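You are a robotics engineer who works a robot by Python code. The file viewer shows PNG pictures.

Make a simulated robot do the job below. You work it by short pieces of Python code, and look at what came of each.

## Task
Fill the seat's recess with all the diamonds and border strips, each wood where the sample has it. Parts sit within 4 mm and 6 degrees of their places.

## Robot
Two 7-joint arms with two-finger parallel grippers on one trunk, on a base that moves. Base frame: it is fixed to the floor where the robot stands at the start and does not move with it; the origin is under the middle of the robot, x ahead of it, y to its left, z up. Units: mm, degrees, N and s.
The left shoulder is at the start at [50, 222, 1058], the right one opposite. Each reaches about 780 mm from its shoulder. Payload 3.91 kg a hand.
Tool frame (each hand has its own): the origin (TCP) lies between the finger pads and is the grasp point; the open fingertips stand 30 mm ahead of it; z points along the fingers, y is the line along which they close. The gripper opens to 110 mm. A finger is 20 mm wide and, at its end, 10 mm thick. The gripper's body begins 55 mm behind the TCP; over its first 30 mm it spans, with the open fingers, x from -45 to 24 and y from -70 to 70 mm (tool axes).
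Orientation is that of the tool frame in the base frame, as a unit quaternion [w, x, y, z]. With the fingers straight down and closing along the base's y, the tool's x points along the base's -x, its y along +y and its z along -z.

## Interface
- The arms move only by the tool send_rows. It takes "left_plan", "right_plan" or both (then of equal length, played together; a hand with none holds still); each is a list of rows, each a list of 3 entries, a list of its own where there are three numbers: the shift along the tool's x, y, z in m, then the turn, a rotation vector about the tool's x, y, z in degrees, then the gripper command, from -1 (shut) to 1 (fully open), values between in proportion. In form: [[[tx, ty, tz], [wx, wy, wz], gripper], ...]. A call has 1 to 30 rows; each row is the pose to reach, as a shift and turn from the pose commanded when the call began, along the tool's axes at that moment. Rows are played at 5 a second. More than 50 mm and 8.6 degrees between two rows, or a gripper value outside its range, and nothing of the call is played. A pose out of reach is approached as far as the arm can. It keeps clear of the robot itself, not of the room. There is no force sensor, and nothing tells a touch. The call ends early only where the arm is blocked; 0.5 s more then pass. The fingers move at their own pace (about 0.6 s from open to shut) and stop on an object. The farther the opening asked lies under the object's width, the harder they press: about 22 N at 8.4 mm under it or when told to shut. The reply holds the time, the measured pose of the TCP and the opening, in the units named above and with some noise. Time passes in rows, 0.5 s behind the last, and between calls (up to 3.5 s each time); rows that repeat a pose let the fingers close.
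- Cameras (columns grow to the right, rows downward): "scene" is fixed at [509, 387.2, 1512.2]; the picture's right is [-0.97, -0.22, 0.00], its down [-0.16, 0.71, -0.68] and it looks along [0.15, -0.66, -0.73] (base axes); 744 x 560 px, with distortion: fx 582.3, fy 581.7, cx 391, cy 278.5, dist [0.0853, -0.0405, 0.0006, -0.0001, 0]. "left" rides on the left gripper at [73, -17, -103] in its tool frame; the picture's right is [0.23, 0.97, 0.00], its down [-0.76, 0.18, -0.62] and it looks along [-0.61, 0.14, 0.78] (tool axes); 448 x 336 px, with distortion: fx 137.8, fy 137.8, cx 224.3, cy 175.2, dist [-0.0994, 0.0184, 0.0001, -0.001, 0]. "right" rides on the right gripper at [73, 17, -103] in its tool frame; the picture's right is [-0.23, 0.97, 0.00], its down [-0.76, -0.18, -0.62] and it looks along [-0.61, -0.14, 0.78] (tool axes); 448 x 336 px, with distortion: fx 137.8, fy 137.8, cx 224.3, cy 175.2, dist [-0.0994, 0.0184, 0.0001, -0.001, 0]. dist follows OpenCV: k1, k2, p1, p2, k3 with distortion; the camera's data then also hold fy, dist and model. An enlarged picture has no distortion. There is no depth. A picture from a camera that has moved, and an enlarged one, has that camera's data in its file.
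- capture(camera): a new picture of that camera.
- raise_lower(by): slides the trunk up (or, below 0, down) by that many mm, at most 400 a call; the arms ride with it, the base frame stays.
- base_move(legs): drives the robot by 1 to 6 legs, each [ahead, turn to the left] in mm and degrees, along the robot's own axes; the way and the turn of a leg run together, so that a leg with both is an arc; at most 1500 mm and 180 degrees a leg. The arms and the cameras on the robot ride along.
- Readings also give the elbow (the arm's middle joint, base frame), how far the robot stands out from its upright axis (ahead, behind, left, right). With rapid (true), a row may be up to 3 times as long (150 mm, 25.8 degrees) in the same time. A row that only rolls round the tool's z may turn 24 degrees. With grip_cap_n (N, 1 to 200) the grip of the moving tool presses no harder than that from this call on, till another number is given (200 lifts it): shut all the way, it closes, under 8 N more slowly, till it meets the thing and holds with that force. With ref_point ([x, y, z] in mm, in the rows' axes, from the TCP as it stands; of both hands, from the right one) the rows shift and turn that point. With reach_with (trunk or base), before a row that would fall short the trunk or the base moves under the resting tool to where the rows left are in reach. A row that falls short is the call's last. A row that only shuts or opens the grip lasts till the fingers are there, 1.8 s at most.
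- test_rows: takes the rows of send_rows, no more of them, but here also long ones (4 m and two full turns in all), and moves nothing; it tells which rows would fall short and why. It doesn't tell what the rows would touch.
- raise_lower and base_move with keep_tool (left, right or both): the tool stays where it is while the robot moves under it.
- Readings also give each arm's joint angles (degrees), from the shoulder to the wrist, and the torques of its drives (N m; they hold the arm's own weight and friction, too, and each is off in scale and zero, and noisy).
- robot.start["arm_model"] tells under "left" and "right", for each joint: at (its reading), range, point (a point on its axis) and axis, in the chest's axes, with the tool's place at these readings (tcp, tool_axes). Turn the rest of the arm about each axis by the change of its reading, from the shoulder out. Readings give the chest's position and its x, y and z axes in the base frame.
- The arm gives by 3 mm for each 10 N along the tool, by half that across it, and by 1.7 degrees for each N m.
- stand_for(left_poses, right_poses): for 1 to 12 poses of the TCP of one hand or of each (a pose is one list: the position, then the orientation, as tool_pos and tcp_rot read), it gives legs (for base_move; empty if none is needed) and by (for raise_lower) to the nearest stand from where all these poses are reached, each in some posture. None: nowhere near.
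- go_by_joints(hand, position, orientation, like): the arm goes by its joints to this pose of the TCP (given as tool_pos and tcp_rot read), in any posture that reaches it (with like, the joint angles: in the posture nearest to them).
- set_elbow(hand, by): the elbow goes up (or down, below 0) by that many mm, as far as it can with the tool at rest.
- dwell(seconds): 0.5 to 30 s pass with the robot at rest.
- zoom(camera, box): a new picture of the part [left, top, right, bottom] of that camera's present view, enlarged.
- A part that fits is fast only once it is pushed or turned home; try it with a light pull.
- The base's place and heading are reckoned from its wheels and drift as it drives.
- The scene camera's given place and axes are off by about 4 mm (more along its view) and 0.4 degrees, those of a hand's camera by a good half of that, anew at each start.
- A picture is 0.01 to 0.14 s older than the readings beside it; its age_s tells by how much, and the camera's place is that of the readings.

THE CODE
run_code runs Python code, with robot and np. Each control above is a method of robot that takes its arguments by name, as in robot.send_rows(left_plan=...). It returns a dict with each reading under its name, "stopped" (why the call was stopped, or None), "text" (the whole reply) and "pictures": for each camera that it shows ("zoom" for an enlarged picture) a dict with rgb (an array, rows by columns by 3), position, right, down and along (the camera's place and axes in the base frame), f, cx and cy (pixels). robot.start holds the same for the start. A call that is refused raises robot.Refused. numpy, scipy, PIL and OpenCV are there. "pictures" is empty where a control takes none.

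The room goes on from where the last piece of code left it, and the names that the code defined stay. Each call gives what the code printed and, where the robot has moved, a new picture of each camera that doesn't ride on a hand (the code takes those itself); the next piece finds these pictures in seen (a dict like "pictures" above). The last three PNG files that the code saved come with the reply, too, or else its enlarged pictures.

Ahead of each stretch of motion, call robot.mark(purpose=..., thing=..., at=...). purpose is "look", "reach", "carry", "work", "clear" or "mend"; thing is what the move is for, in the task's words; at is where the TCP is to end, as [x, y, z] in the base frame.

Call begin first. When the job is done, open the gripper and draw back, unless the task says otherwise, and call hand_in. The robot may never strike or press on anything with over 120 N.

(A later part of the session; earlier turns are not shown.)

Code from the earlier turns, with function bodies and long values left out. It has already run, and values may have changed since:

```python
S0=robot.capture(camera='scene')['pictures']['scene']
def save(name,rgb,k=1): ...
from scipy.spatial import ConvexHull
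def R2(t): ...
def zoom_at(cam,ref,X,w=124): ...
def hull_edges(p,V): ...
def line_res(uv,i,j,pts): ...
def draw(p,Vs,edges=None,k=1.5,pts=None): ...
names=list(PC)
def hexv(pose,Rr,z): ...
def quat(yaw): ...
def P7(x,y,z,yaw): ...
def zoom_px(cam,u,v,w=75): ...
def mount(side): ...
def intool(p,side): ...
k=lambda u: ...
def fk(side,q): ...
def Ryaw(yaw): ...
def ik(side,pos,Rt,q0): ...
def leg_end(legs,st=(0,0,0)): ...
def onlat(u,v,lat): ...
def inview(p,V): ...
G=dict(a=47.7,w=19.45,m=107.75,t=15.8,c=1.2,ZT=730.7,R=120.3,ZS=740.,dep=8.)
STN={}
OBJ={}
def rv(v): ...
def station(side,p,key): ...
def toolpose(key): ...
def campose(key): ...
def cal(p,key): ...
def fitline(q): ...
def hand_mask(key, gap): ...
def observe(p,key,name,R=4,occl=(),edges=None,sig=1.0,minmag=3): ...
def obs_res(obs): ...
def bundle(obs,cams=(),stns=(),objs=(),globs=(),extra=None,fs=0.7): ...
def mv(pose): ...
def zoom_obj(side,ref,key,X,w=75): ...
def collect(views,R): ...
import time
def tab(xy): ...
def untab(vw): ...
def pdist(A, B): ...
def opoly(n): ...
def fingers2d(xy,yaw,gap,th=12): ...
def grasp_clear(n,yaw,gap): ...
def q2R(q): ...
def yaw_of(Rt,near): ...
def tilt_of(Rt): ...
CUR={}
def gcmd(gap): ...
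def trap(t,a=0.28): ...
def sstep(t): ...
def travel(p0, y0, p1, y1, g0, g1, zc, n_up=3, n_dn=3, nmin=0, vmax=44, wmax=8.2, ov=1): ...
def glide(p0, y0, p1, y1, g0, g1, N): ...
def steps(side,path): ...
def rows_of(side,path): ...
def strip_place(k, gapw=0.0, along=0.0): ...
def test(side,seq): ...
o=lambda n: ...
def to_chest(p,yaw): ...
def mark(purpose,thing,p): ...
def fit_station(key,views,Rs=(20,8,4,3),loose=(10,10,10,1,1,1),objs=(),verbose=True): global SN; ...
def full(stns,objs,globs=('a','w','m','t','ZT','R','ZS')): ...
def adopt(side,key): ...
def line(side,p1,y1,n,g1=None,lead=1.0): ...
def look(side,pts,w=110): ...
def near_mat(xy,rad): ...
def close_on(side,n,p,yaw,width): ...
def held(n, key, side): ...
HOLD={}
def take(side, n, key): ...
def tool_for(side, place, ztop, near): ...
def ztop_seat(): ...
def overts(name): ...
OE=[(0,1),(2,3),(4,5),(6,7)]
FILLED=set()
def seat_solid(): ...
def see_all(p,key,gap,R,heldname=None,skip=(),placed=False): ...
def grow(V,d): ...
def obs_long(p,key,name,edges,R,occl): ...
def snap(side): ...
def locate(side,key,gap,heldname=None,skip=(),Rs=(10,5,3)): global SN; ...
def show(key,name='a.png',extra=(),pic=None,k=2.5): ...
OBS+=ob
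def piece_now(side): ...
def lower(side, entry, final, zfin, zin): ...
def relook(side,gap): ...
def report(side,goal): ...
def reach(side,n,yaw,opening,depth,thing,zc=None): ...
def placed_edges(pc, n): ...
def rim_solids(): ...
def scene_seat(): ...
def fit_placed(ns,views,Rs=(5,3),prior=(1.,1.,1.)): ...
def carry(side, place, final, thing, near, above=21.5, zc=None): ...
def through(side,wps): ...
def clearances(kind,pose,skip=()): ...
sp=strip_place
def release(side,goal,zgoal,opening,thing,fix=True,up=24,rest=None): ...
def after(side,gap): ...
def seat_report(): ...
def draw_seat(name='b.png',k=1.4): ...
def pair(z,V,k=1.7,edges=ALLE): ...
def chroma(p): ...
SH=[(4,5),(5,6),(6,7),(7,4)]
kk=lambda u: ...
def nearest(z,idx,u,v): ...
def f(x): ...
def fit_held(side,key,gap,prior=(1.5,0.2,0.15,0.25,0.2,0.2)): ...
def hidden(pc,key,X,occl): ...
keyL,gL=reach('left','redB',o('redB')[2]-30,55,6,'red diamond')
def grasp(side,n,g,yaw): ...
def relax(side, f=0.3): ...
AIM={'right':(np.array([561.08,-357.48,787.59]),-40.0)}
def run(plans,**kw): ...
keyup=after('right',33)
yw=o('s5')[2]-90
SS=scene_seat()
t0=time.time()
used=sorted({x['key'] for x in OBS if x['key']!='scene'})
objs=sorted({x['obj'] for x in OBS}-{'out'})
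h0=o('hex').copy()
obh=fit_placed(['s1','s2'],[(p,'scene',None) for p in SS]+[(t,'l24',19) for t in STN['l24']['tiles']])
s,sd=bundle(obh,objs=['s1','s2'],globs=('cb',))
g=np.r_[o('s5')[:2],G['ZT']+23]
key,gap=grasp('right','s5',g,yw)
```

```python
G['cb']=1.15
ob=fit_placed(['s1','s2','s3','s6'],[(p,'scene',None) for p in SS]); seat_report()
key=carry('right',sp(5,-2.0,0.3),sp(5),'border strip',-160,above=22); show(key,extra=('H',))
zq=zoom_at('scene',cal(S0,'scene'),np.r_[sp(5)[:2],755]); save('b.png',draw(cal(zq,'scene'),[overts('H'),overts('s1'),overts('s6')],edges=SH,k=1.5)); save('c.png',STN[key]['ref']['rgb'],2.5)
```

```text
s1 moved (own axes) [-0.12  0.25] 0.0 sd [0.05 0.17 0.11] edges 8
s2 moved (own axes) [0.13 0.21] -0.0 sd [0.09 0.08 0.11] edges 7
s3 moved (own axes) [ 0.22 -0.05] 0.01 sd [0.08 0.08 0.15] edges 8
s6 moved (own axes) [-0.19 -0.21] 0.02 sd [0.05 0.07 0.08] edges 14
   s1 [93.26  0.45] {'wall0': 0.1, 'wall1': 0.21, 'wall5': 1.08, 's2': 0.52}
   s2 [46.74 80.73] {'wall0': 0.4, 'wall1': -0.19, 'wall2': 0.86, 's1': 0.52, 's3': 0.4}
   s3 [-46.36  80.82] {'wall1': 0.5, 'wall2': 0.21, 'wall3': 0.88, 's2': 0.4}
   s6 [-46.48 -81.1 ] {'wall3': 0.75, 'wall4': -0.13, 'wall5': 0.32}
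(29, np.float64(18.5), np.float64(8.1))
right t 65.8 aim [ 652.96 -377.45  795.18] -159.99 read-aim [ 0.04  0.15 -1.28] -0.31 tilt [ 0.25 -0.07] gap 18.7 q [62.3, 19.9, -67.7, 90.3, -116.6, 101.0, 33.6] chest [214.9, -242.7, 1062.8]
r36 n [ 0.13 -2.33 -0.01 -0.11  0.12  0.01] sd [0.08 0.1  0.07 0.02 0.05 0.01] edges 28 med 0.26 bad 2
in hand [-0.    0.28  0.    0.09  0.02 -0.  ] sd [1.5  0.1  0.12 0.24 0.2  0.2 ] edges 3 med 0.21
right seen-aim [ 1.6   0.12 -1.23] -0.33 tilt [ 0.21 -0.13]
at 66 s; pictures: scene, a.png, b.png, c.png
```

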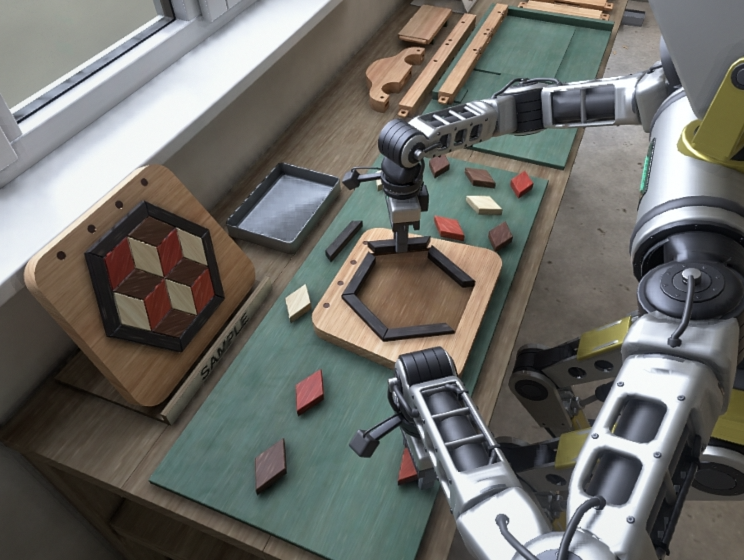

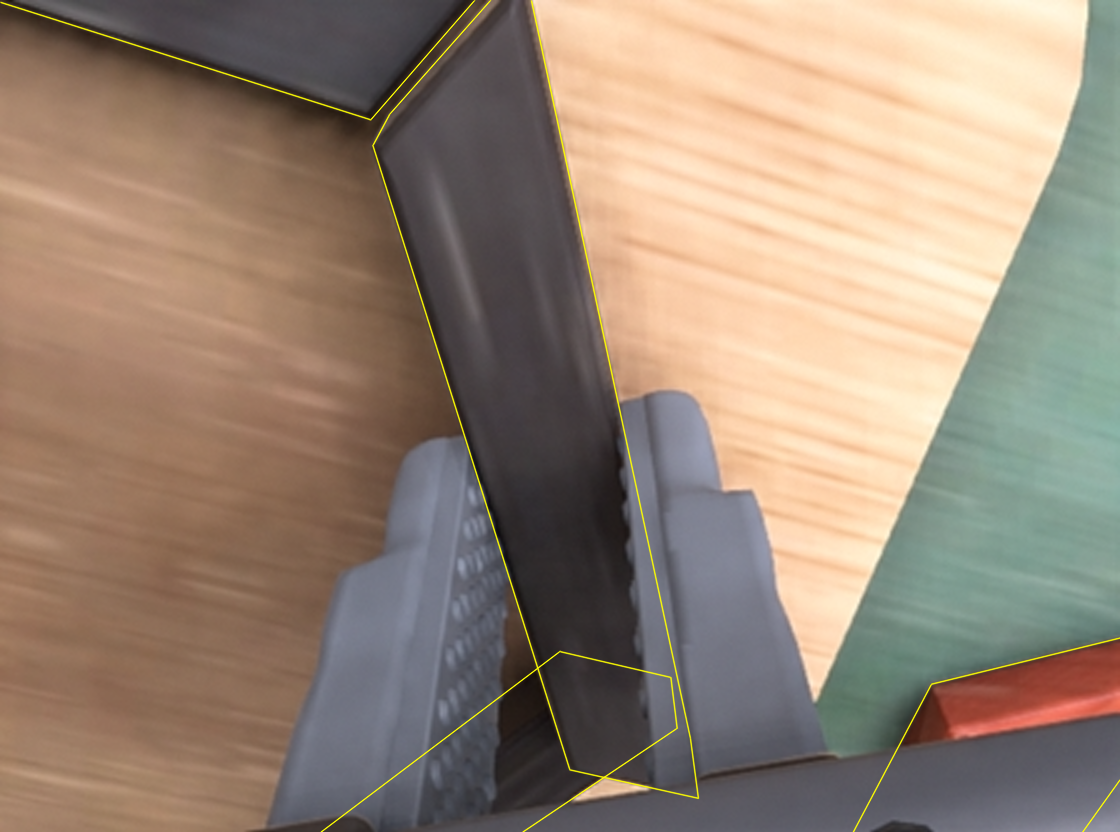

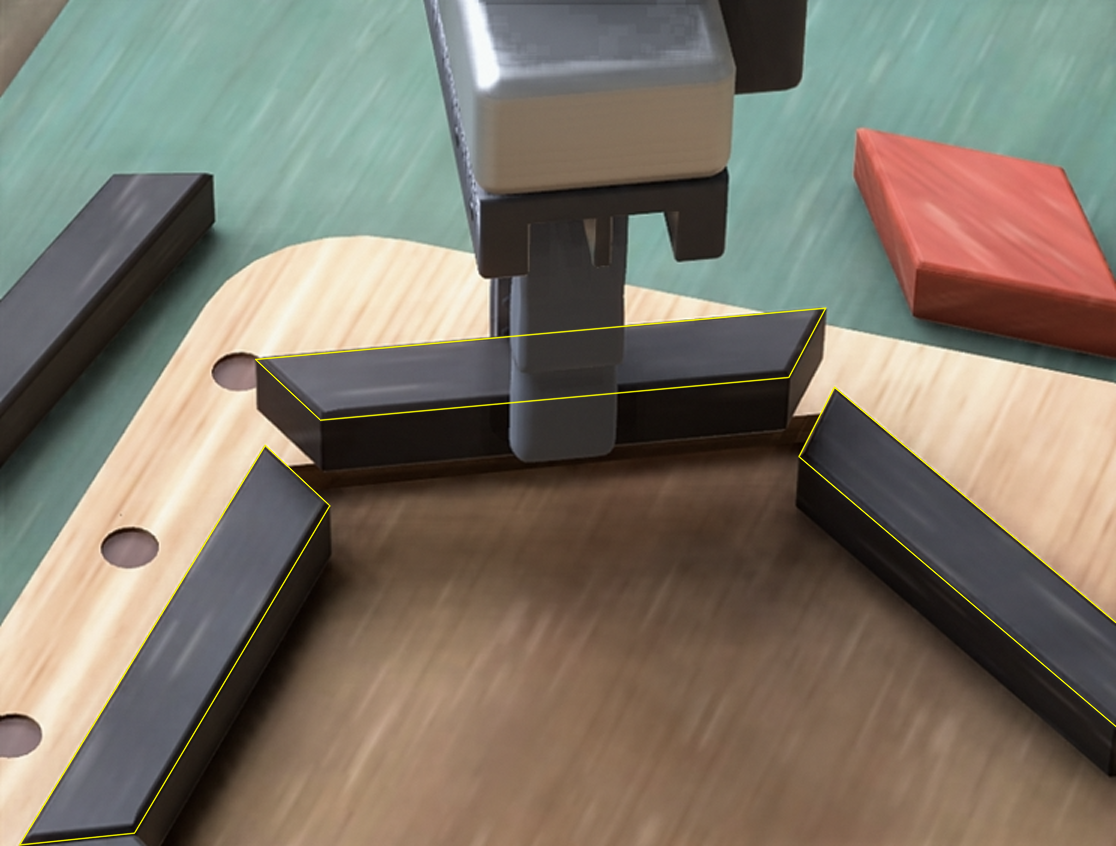

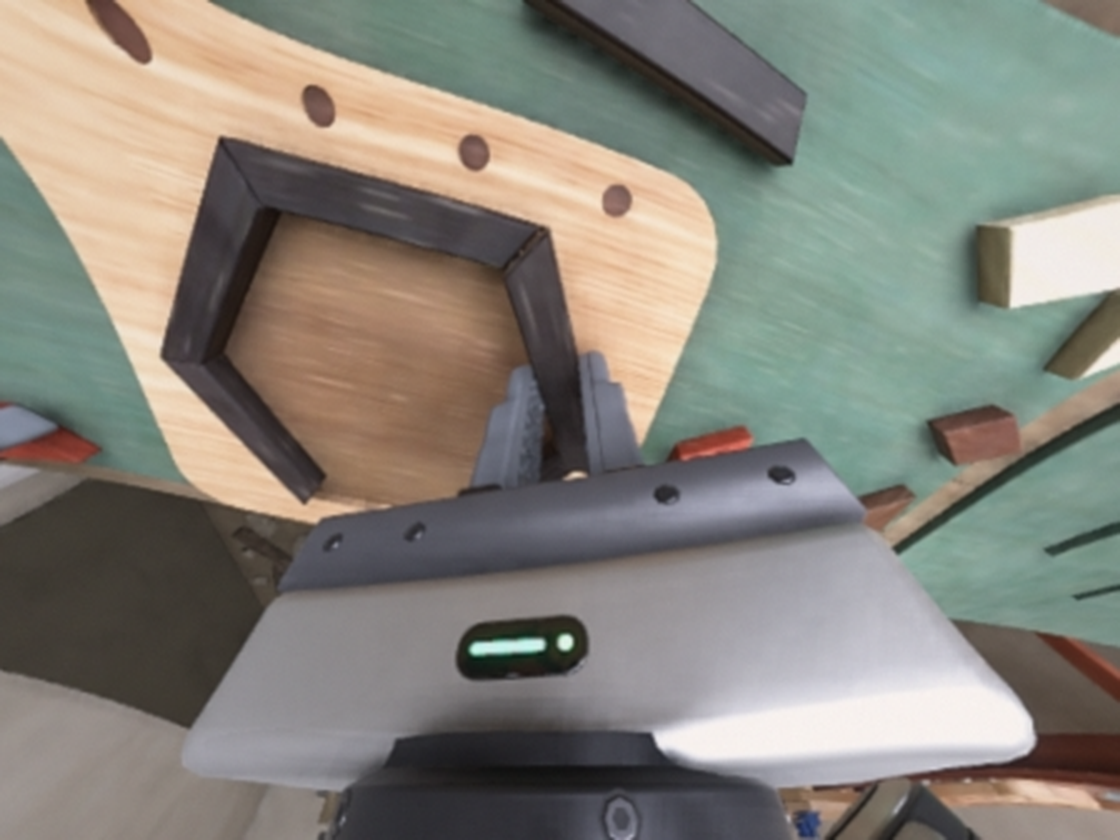

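```python
HOLD['right']['pose'][1]=0.25
relax('right',0.4)
r=through('right',[(sp(5,-2.0,0.3),18.5),(sp(5,-1.8,0.3),14),(sp(5,-0.4,0.3),11.5),(sp(5,0.7,0.3),10.5)])
key=relook('right',19); report('right',sp(5,0,0.3)); print(clearances('s',piece_now('right')[0])); show(key,extra=('H',))
zq=zoom_at('scene',cal(S0,'scene'),np.r_[sp(5)[:2],755]); save('b.png',draw(cal(zq,'scene'),[overts('H'),overts('s1'),overts('s6')],edges=SH,k=1.5))
```

```text
right t 66.8 aim [ 652.12 -375.15  783.68] -159.99 read-aim [-2.82  0.35 -0.18] -0.31 tilt [0.11 0.02] gap 18.7 q [61.3, 19.9, -68.3, 90.4, -117.4, 100.0, 33.8] chest [214.9, -242.7, 1062.8]
r37 n [ 1.33 -0.24  1.08 -0.1   0.09 -0.11] sd [0.07 0.08 0.07 0.02 0.06 0.01] edges 29 med 0.29 bad 2
in hand [-0.01  0.02  0.05  0.01  0.   -0.02] sd [0.35 0.1  0.12 0.24 0.2  0.2 ] edges 6 med 0.06
right seen-aim [-0.03 -0.12  0.55] -0.3 tilt [ 0.19 -0.14]
piece-goal (own axes) [-0.52 -0.02] turn -0.3 above floor 11.05
{'wall0': 0.44, 'wall4': 1.15, 'wall5': 0.21, 's1': 0.91, 's6': 0.53}
at 67 s; pictures: scene, a.png, b.png
```

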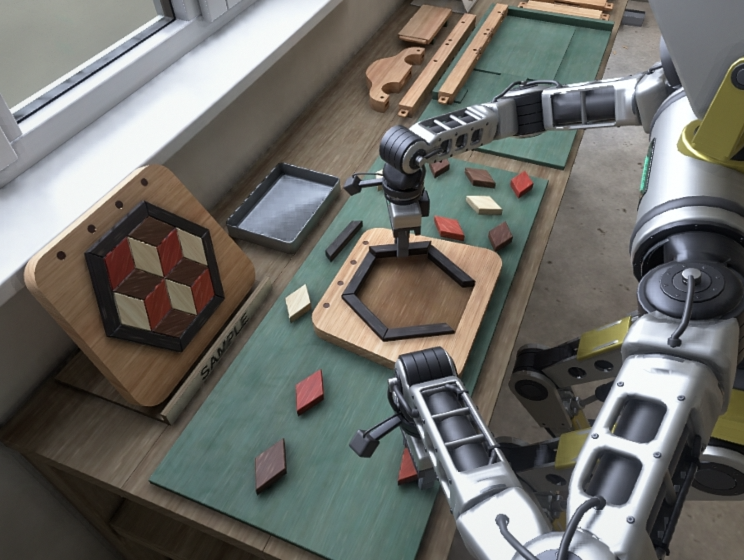

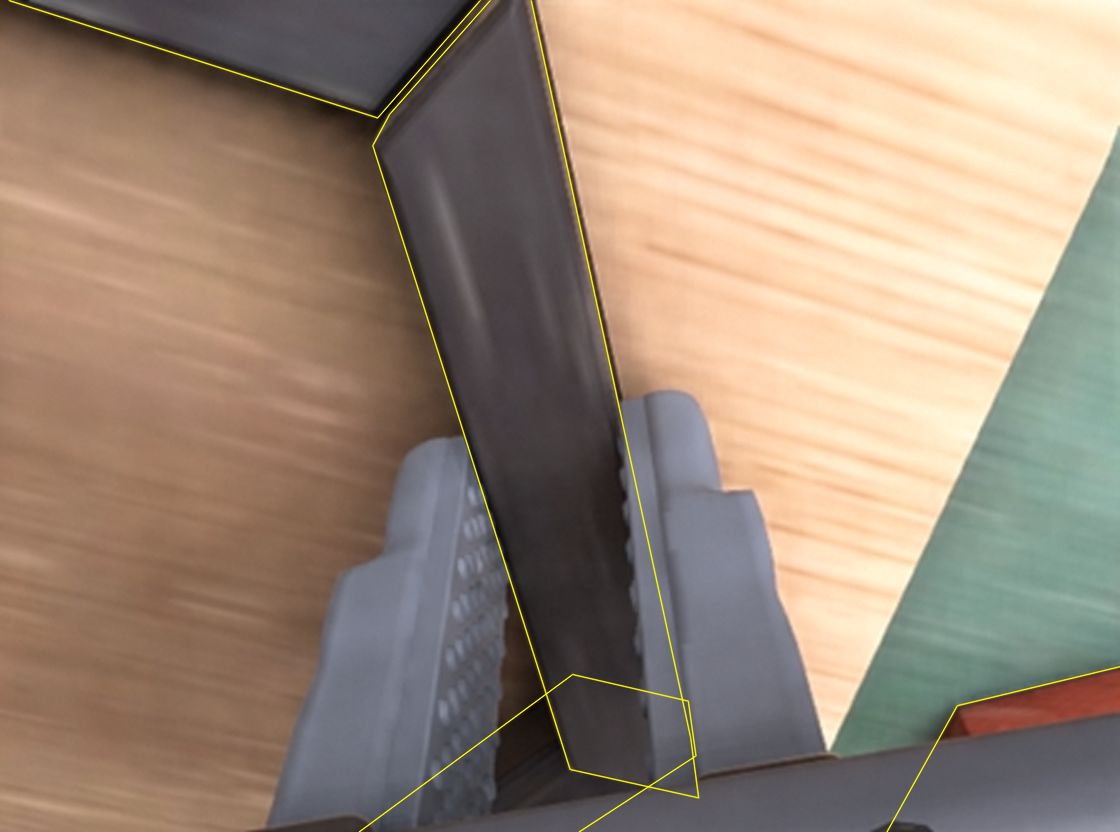

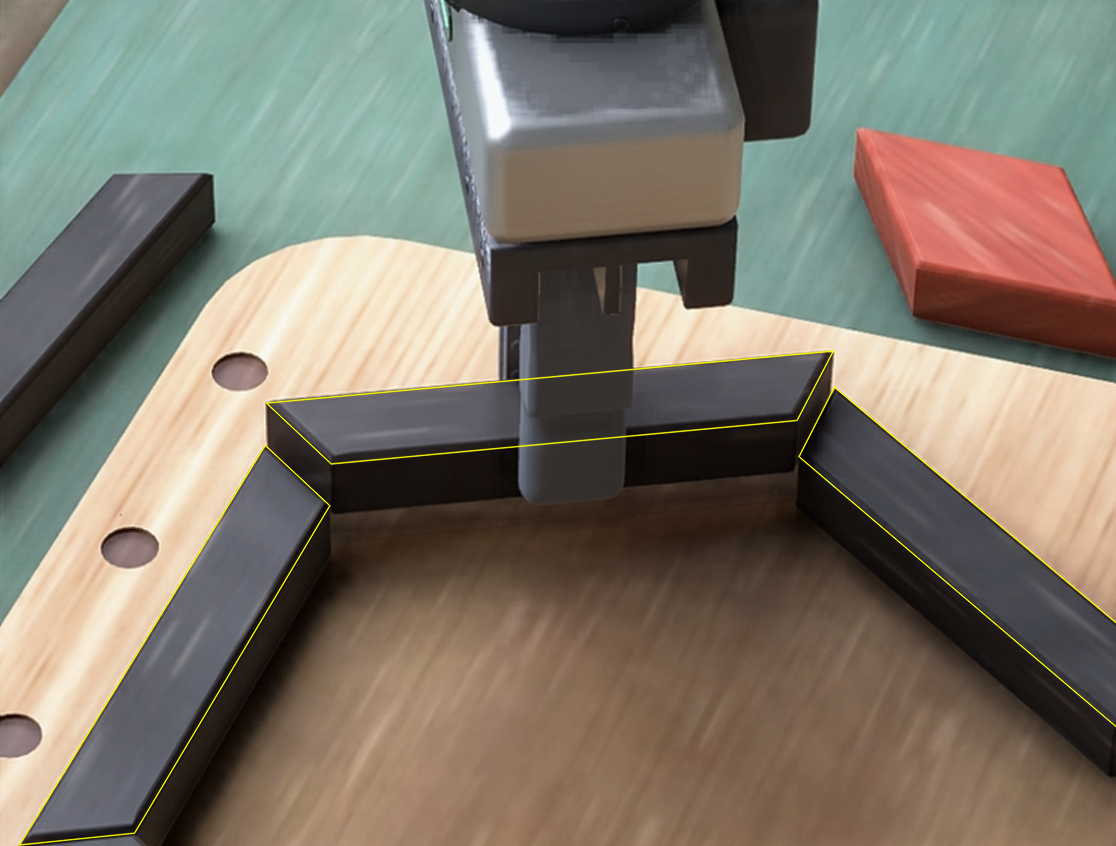

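```python
r=through('right',[(sp(5,1.0,0.3),9.5),(sp(5,1.0,0.3),6),(sp(5,0.7,0.3),2),(sp(5,-0.4,0.35),0.1)])
key=relook('right',19); report('right',sp(5,0,0.3)); print(clearances('s',piece_now('right')[0])); show(key,extra=('H',))
zq=zoom_at('scene',cal(S0,'scene'),np.r_[sp(5)[:2],755]); save('b.png',draw(cal(zq,'scene'),[overts('H'),overts('s1'),overts('s6')],edges=SH,k=1.5))
```

```text
right t 67.9 aim [ 652.55 -376.17  773.28] -159.99 read-aim [-1.55  1.57 -0.38] 0.28 tilt [-0.21 -0.15] gap 18.7 q [60.7, 19.6, -69.1, 89.0, -117.9, 98.8, 32.6] chest [214.7, -242.6, 1062.9]
r38 n [ 0.92  0.16  0.17 -0.19  0.16 -0.02] sd [0.07 0.08 0.08 0.03 0.06 0.01] edges 24 med 0.28 bad 1
in hand [-1.32  0.14 -0.13  0.08  0.01  0.07] sd [0.34 0.09 0.11 0.24 0.2  0.2 ] edges 6 med 0.07
right seen-aim [0.41 1.   0.3 ] 0.21 tilt [-0.32 -0.2 ]
piece-goal (own axes) [-0.37  0.63] turn 0.21 above floor 0.4
{'wall0': 0.0, 'wall4': 1.45, 'wall5': 0.15, 's1': 0.17, 's6': 1.46}
at 68 s; pictures: scene, a.png, b.png
```

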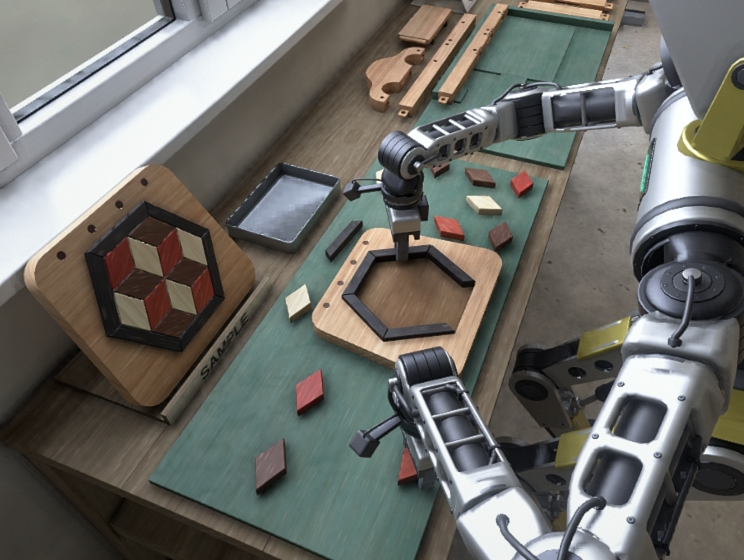

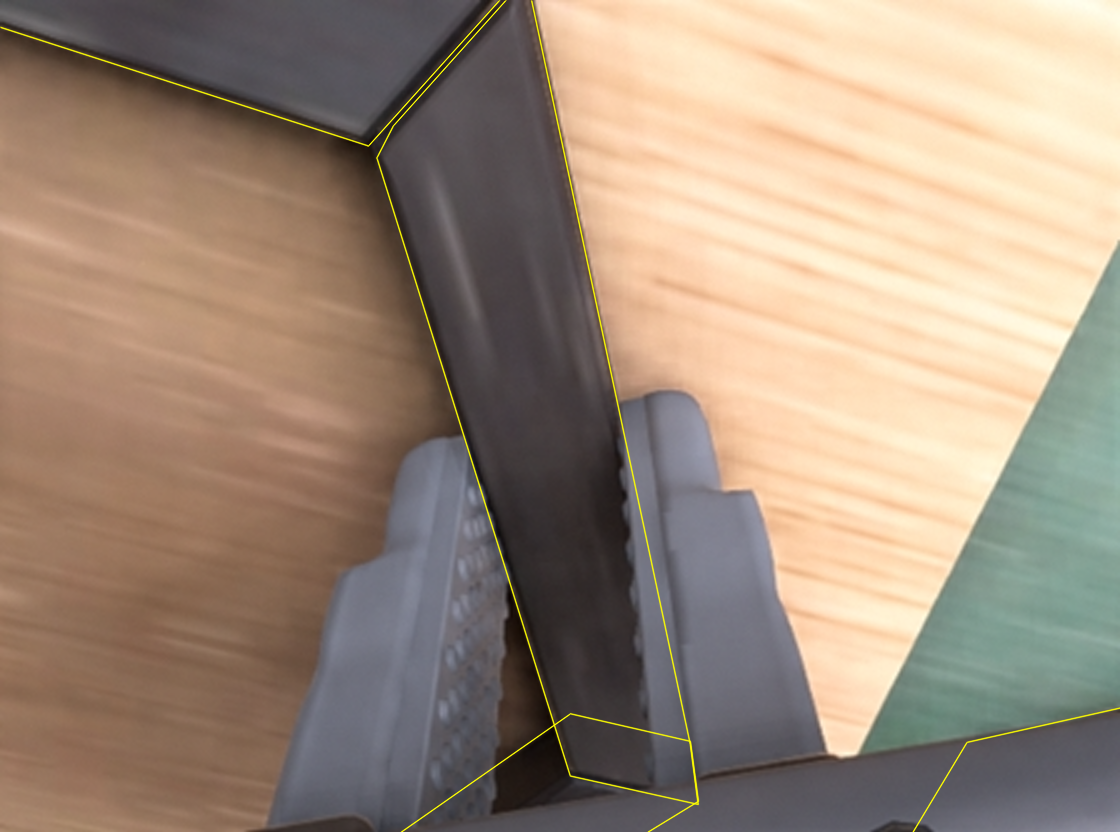

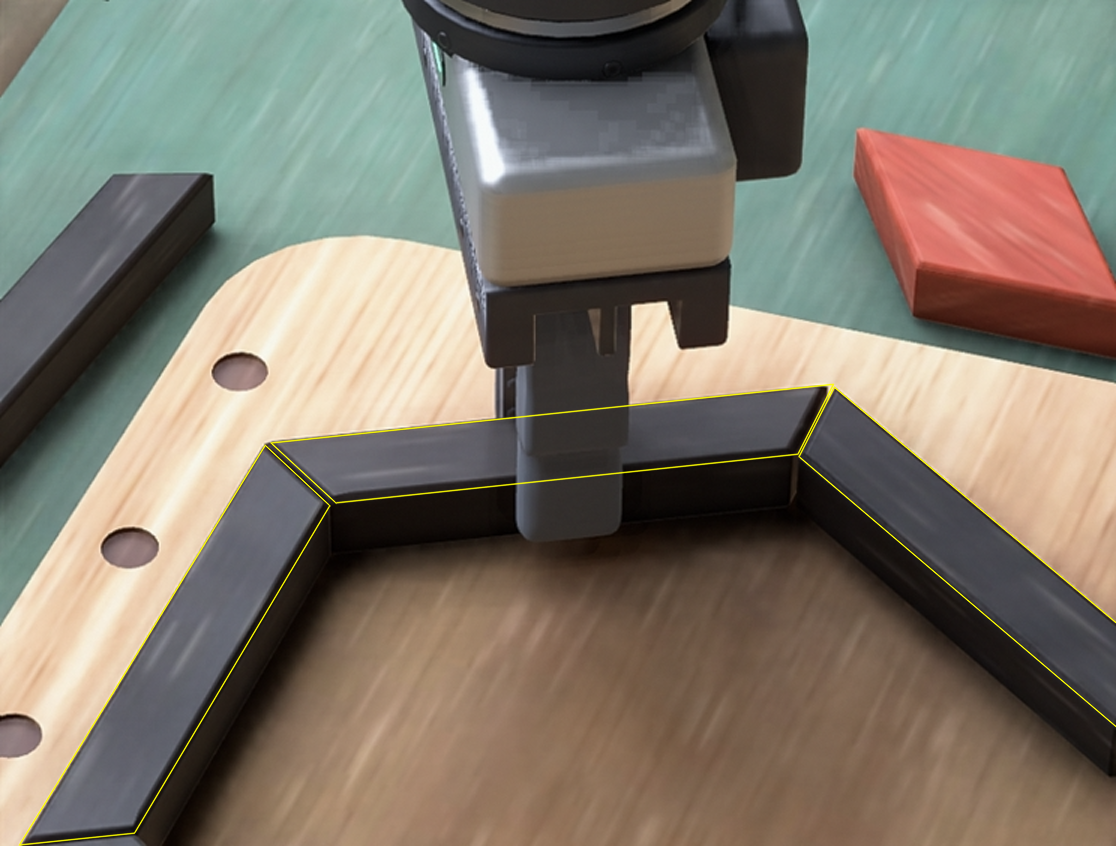

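```python
r=release('right',None,None,33,'border strip',fix=False); FILLED.add(5)
keyup=after('right',33)
yw=o('s4')[2]-270
key,g=reach('right','s4',yw,32,7,'border strip'); show(key)
SS=scene_seat()
ob=fit_placed(['s5','s6','s1'],[(p,'scene',None) for p in SS]+[(STN[keyup]['mid'],keyup,33)]); seat_report(); draw_seat()
```

```text
right t 69.0 aim [ 652.96 -375.16  797.58] -159.78 read-aim [-2.66 -1.14 -2.58] 0.06 tilt [0.12 0.6 ] gap 33.7 q [62.4, 20.3, -67.5, 91.0, -115.9, 100.9, 33.4] chest [214.9, -242.7, 1062.8]
r39 n [ 1.22 -0.2   1.46 -0.    0.02  0.03] sd [0.08 0.1  0.06 0.02 0.05 0.01] edges 29 med 0.24 bad 2
right seen-aim [-0.39 -1.67 -1.12] 0.0 tilt [0.16 0.45]
(12, np.float64(18.5), np.float64(7.8)) clear (10.1, 'seat')
right t 71.9 aim [ 773.41 -408.3   754.96] -106.91 read-aim [-2.21 -0.2   0.94] 0.24 tilt [-0.02 -0.16] gap 32.6 q [71.9, 4.7, -75.0, 42.6, -112.0, 85.6, -46.2] chest [214.9, -242.7, 1062.8]
r40 n [ 0.73  0.54  0.36 -0.2  -0.07 -0.07] sd [0.06 0.15 0.2  0.14 0.07 0.09] edges 17 med 0.13 bad 2
right seen-aim [-0.33  0.99  0.57] 0.26 tilt [ 0.   -0.22]
s5 moved (own axes) [ 0.2  -1.72] 0.0 sd [0.14 0.07 0.14] edges 8
s6 moved (own axes) [ 0.02 -0.  ] -0.01 sd [0.06 0.08 0.08] edges 14
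s1 moved (own axes) [ 0.08 -1.56] 0.54 sd [0.05 0.16 0.11] edges 10
   s1 [93.34 -1.1 ] {'wall0': -0.31, 'wall1': 1.72, 'wall5': -0.51, 's2': 1.73, 's5': 0.71}
   s2 [46.74 80.73] {'wall0': 0.4, 'wall1': -0.19, 'wall2': 0.86, 's1': 1.73, 's3': 0.4}
   s3 [-46.36  80.82] {'wall1': 0.5, 'wall2': 0.21, 'wall3': 0.88, 's2': 0.4}
   s5 [ 45.97 -81.2 ] {'wall0': 1.39, 'wall4': -0.14, 'wall5': -0.06, 's1': 0.71, 's6': 0.09}
   s6 [-46.49 -81.12] {'wall3': 0.74, 'wall4': -0.14, 'wall5': 0.31, 's5': 0.09}
at 72 s; pictures: scene, a.png, b.png
```

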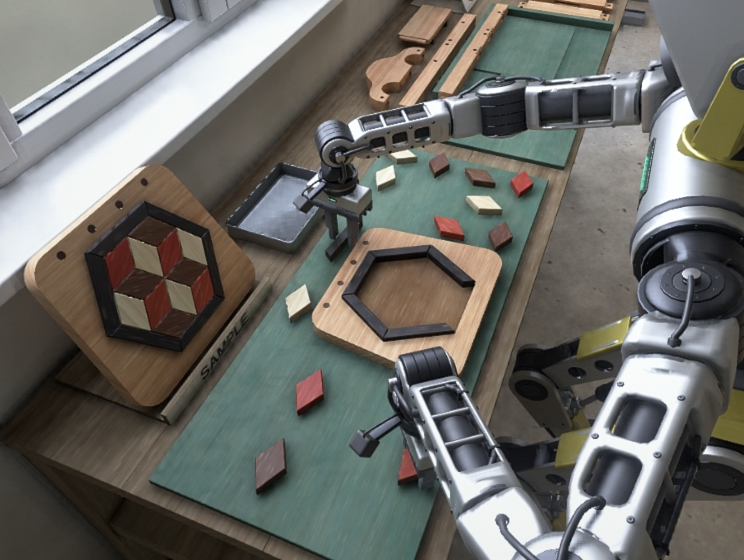

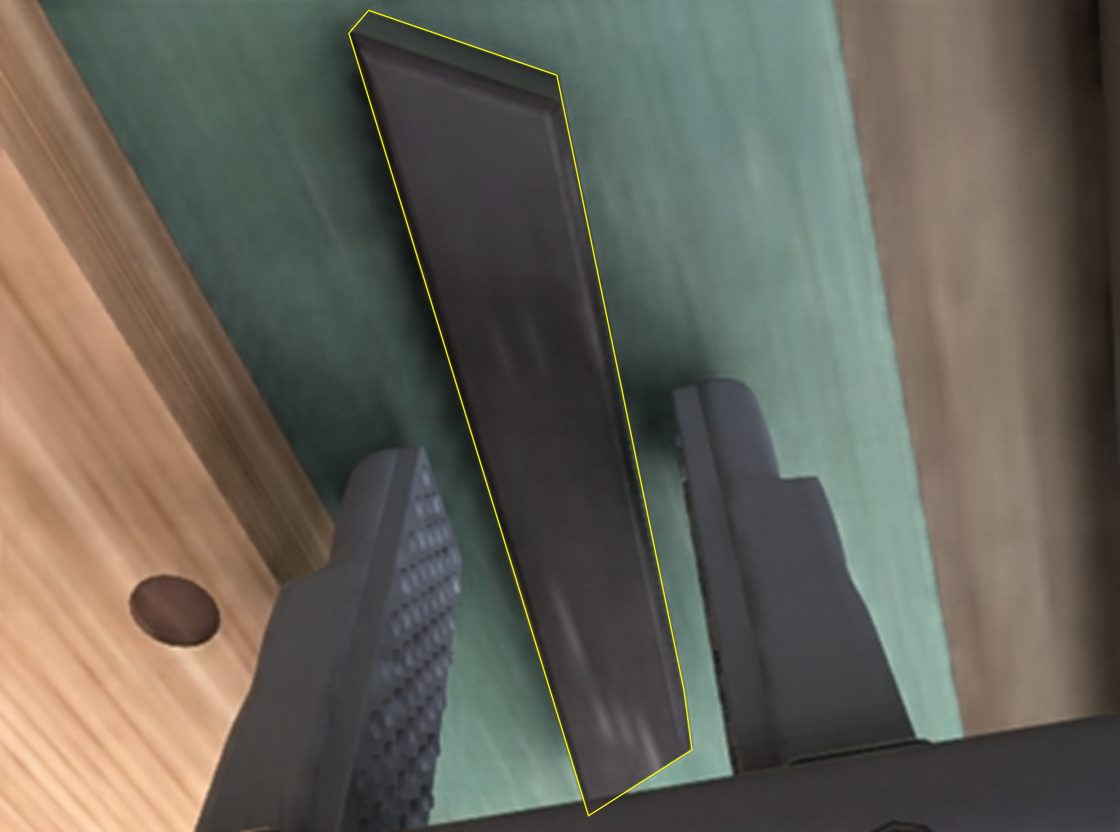

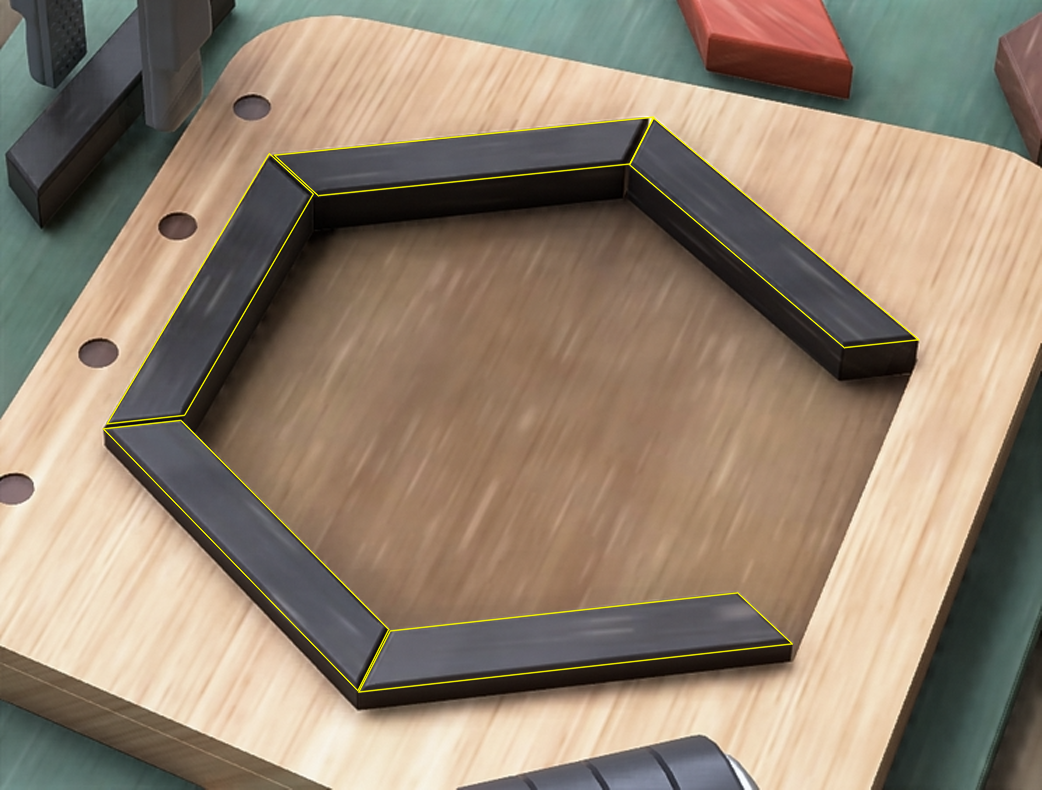

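```python
def free_edges(pc,n,others):
    V=overts(n); out=[]
    eqs=[ConvexHull(opoly(m)).equations for m in others]
    for i,j in hull_edges(pc,V):
        mid=(V[i,:2]+V[j,:2])/2
        if all((e[:,:2]@mid+e[:,2]).max()>6 for e in eqs): out.append((i,j))
    return out
def fit_placed(ns,views,Rs=(5,3),prior=(0.7,0.7,0.7)):
    p0={n:o(n).copy() for n in ns}; seat=[m for m in names if OBJ[m]['where']=='seat']
    for R in Rs:
        ob=[]
        for p,key,gap in views:
            for n in ns:
                pc=cal(p,key)
                if not inview(pc,overts(n)): continue
                oth=[m for m in seat if m!=n]
                oc=(hand_mask(key,gap) if gap else [])+rim_solids()+[grow(overts(m),0.3) for m in oth]
                ob+=observe(p,key,n,R=R,occl=oc,edges=free_edges(pc,n,oth))
        if not ob: print('no edges'); return ob
        s,sd=bundle(ob,objs=ns,extra=lambda:np.concatenate([(o(n)-p0[n])/np.array(prior) for n in ns]))
    for i,n in enumerate(ns): print(n,'moved (own axes)',R2(-p0[n][2])@(o(n)[:2]-p0[n][:2]),round(o(n)[2]-p0[n][2],2),'sd',sd[3*i:3*i+3],'edges',sum(x['obj']==n for x in ob))
    return ob
OBJ['s1']['pose']=sp(0,0.2,0.45); OBJ['s5']['pose']=sp(5,0.3,0.7)
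ob=fit_placed(['s5','s6','s3'],[(p,'scene',None) for p in SS]+[(STN[keyup]['mid'],keyup,33)]); seat_report()
key,gap=grasp('right','s4',g,yw)
for d_,a_ in ((-2,0),(0.9,0),(0,0)): print(clearances('s',sp(3,d_,a_)))
key=carry('right',sp(3,-2.0,0),sp(3),'border strip',-100,above=22); show(key,extra=('H',))
zq=zoom_at('scene',cal(S0,'scene'),np.r_[sp(3)[:2],755]); save('b.png',draw(cal(zq,'scene'),[overts('H'),overts('s3'),overts('s6')],edges=SH,k=1.5))
```

```text
s5 moved (own axes) [0.12 0.  ] 0.23 sd [0.66 0.25 0.14] edges 7
s6 moved (own axes) [-0.    0.06] 0.05 sd [0.08 0.08 0.09] edges 12
s3 moved (own axes) [-0.04  0.02] -0.09 sd [0.1  0.08 0.17] edges 4
   s1 [93.27  0.45] {'wall0': 0.2, 'wall1': 0.25, 'wall5': 1.03, 's2': 0.5, 's5': 0.52}
   s2 [46.74 80.73] {'wall0': 0.4, 'wall1': -0.19, 'wall2': 0.86, 's1': 0.5, 's3': 0.34}
   s3 [-46.36  80.77] {'wall1': 0.57, 'wall2': 0.16, 'wall3': 0.85, 's2': 0.34}
   s5 [ 47.25 -80.45] {'wall0': 0.1, 'wall4': 1.15, 'wall5': -0.05, 's1': 0.52, 's6': 1.31}
   s6 [-46.44 -81.14] {'wall3': 0.78, 'wall4': -0.19, 'wall5': 0.28, 's5': 1.31}
right t 72.6 aim [ 773.09 -407.31  755.53] -106.66 read-aim [-1.89 -1.19  0.17] -0.02 tilt [-0.02 -0.16] gap 18.7 q [71.8, 4.7, -75.0, 42.6, -112.0, 85.5, -46.2] chest [214.9, -242.7, 1062.8]
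r41 n [ 0.36 -0.06 -0.3  -0.06 -0.   -0.12] sd [0.49 1.48 0.9  0.18 0.16 0.12] edges 5 med 0.1 bad 0
right seen-aim [-0.38 -0.61 -0.86] -0.06 tilt [-0.06 -0.09]
held s4 [ -0.12   0.    90.   -22.71   0.     0.  ] -0.8
in hand [-0.    0.11  0.    0.03  0.01 -0.  ] sd [1.5  0.11 0.13 0.24 0.2  0.2 ] edges 3 med 0.64
{'wall2': -0.46, 'wall3': -2.0, 'wall4': -0.46, 's3': 2.16, 's6': 2.44}
{'wall2': 0.99, 'wall3': 0.9, 'wall4': 0.99, 's3': 0.71, 's6': 0.99}
{'wall2': 0.54, 'wall3': -0.0, 'wall4': 0.54, 's3': 1.16, 's6': 1.44}
(13, np.float64(41.8), np.float64(1.0))
right t 75.5 aim [ 525.75 -271.25  794.52] -99.99 read-aim [-0.95  2.05  1.38] -0.23 tilt [-0.21  0.43] gap 18.7 q [67.6, 12.1, -84.8, 110.7, -110.3, 97.4, 7.2] chest [214.9, -242.7, 1063.2]
r42 n [ 1.05 -0.18 -0.71 -0.03 -0.   -0.07] sd [0.5  1.48 0.55 0.14 0.18 0.12] edges 4 med 0.06 bad 0
in hand [ 0.01  0.06 -0.08  0.02  0.    0.03] sd [1.5  0.09 0.1  0.24 0.2  0.2 ] edges 3 med 0.11
right seen-aim [0.09 1.56 0.49] -0.2 tilt [-0.18  0.46]
at 76 s; pictures: scene, a.png, b.png
```

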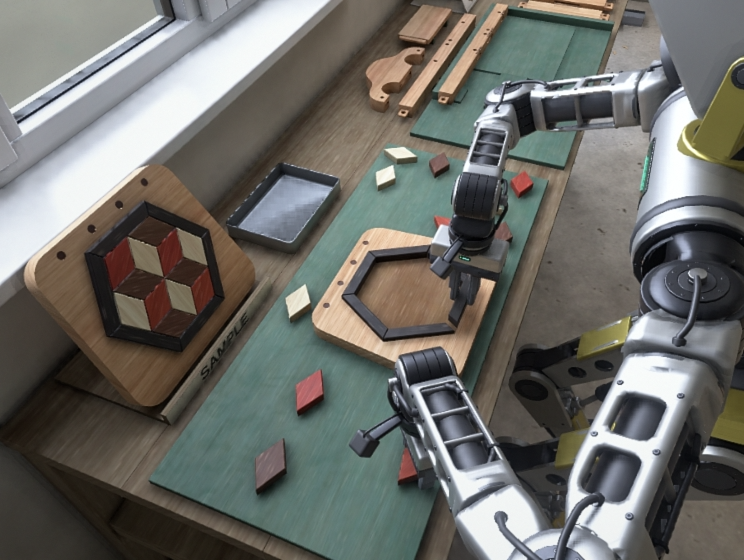

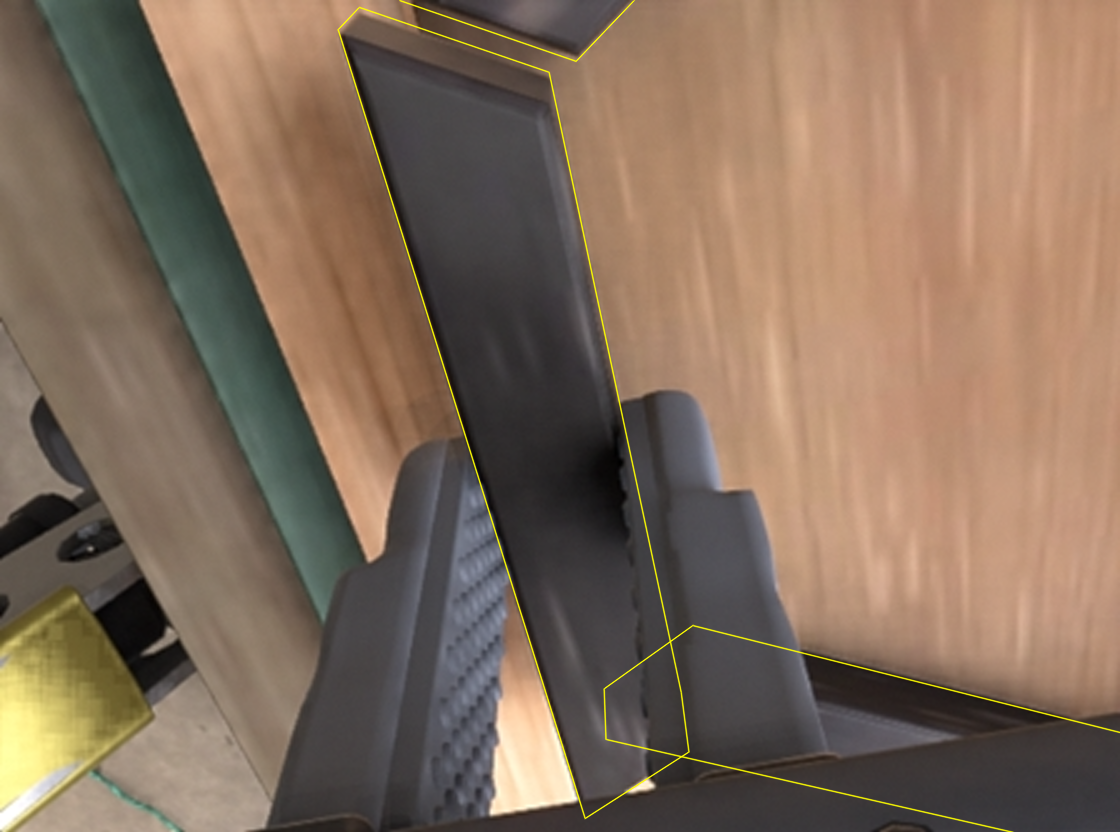

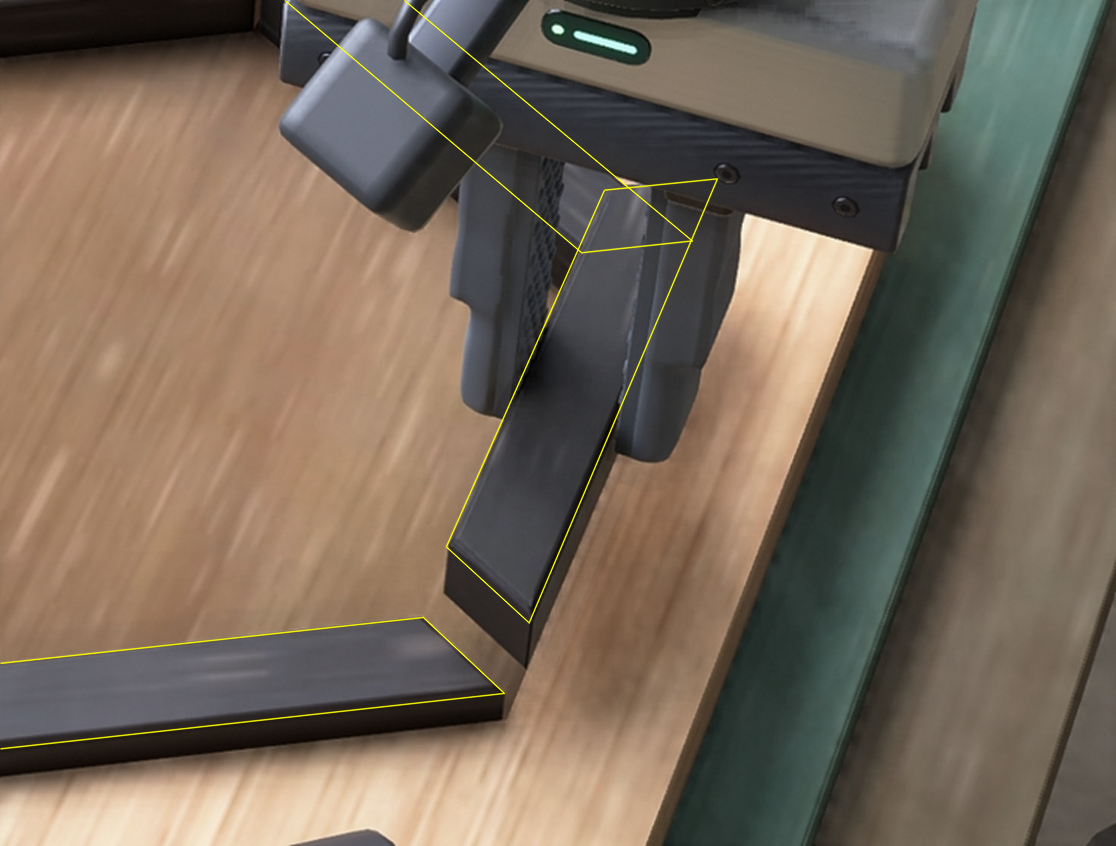

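```python
def see_all(p,key,gap,R,heldname=None,skip=(),placed=True):
    pc=cal(p,key); oc=hand_mask(key,gap) if gap else []
    live=[n for n in names if n not in skip]
    vs={n:overts(n) for n in live}
    if heldname: oc=oc+[grow(overts(heldname),1.5)]
    vis=[n for n in live if inview(pc,vs[n])]; ob=[]; seat=[m for m in live if OBJ[m]['where']=='seat']
    for n in vis:
        oth=[grow(vs[m],0.6) for m in vis if m!=n and np.linalg.norm(o(m)[:2]-o(n)[:2])<130]
        if OBJ[n]['where']=='mat': ob+=observe(p,key,n,R=R,occl=oc+oth+[seat_solid()])
        elif placed:
            x=obs_long(p,key,n,free_edges(pc,n,[m for m in seat if m!=n]),R,oc+oth+rim_solids())
            for y in x: y['wt']*=0.7; y['placed']=True
            ob+=x
    oth=[grow(vs[m],1.0) for m in seat]
    ob+=obs_long(p,key,'out',OE,R,oc+oth)
    ob+=obs_long(p,key,'hex',[((k_-1)%6,k_) for k_ in range(6) if k_ not in FILLED],R,oc+oth)
    return ob
pt,Rt=toolpose('r40'); loc=(Rt*[1,-1,-1]).T@(np.r_[o('s4')[:2],G['ZT']]-pt); print(loc)
HOLD['right']['pose']=np.array([loc[0],0.2,90,loc[2],0,0]); OBJ['H']['pose']=HOLD['right']['pose'].copy()
ob=locate('right',key,19,'H',skip=('s4',)); print([(x['obj'],x['i'],x['j']) for x in ob]); print(obs_res(ob).round(1).tolist())
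CUR['right'].update(p=AIM['right'][0],yaw=AIM['right'][1]); adopt('right',key); show(key,extra=('H',))
save('b.png',draw(cal(zq,'scene'),[overts('H'),overts('s3'),overts('s6')],edges=SH,k=1.5)); save('c.png',STN[key]['ref']['rgb'],2.5)
```

```text
[ -0.77  -0.57 -23.57]
r42 n [ 0.88 -0.71 -0.78 -0.07 -0.03 -0.03] sd [0.14 0.1  0.21 0.07 0.07 0.05] edges 26 med 0.28 bad 0
[('s3', np.int32(5), np.int32(4)), ('s3', np.int32(7), np.int32(6)), ('s3', np.int32(6), np.int32(5)), ('out', 4, 5), ('s2', np.int32(11), np.int32(10)), ('s3', np.int32(5), np.int32(4)), ('s3', np.int32(7), np.int32(6)), ('s3', np.int32(6), np.int32(5)), ('s1', np.int32(11), np.int32(10)), ('s1', np.int32(1), np.int32(0)), ('s2', np.int32(5), np.int32(4)), ('s2', np.int32(11), np.int32(10)), ('s3', np.int32(7), np.int32(6)), ('out', 0, 1), ('s3', np.int32(7), np.int32(6)), ('s3', np.int32(6), np.int32(5)), ('out', 4, 5), ('s3', np.int32(7), np.int32(6)), ('s3', np.int32(6), np.int32(5)), ('s5', np.int32(11), np.int32(10)), ('s6', np.int32(11), np.int32(10)), ('s1', np.int32(11), np.int32(10)), ('s1', np.int32(1), np.int32(0)), ('s5', np.int32(11), np.int32(10)), ('s5', np.int32(1), np.int32(0)), ('out', 0, 1)]
[[-0.2, -0.5], [-0.2, -0.4], [0.0, 0.1], [0.3, 0.2], [0.0, 0.2], [-0.2, -0.8], [-0.0, -0.4], [-0.0, -0.0], [-0.2, -0.5], [-0.2, -0.5], [0.6, 0.8], [-0.2, 0.3], [0.2, 0.2], [0.0, 0.0], [-0.4, -0.4], [0.1, 0.3], [0.0, -0.0], [-0.3, -0.4], [0.1, 0.2], [-0.3, -0.4], [0.0, -0.1], [0.2, -0.2], [-0.4, -0.7], [-0.3, -0.4], [0.1, 0.1], [0.2, 0.0]]
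right seen-aim [-0.08  1.03  0.42] -0.16 tilt [-0.16  0.42]
at 76 s; pictures: a.png, b.png, c.png
```

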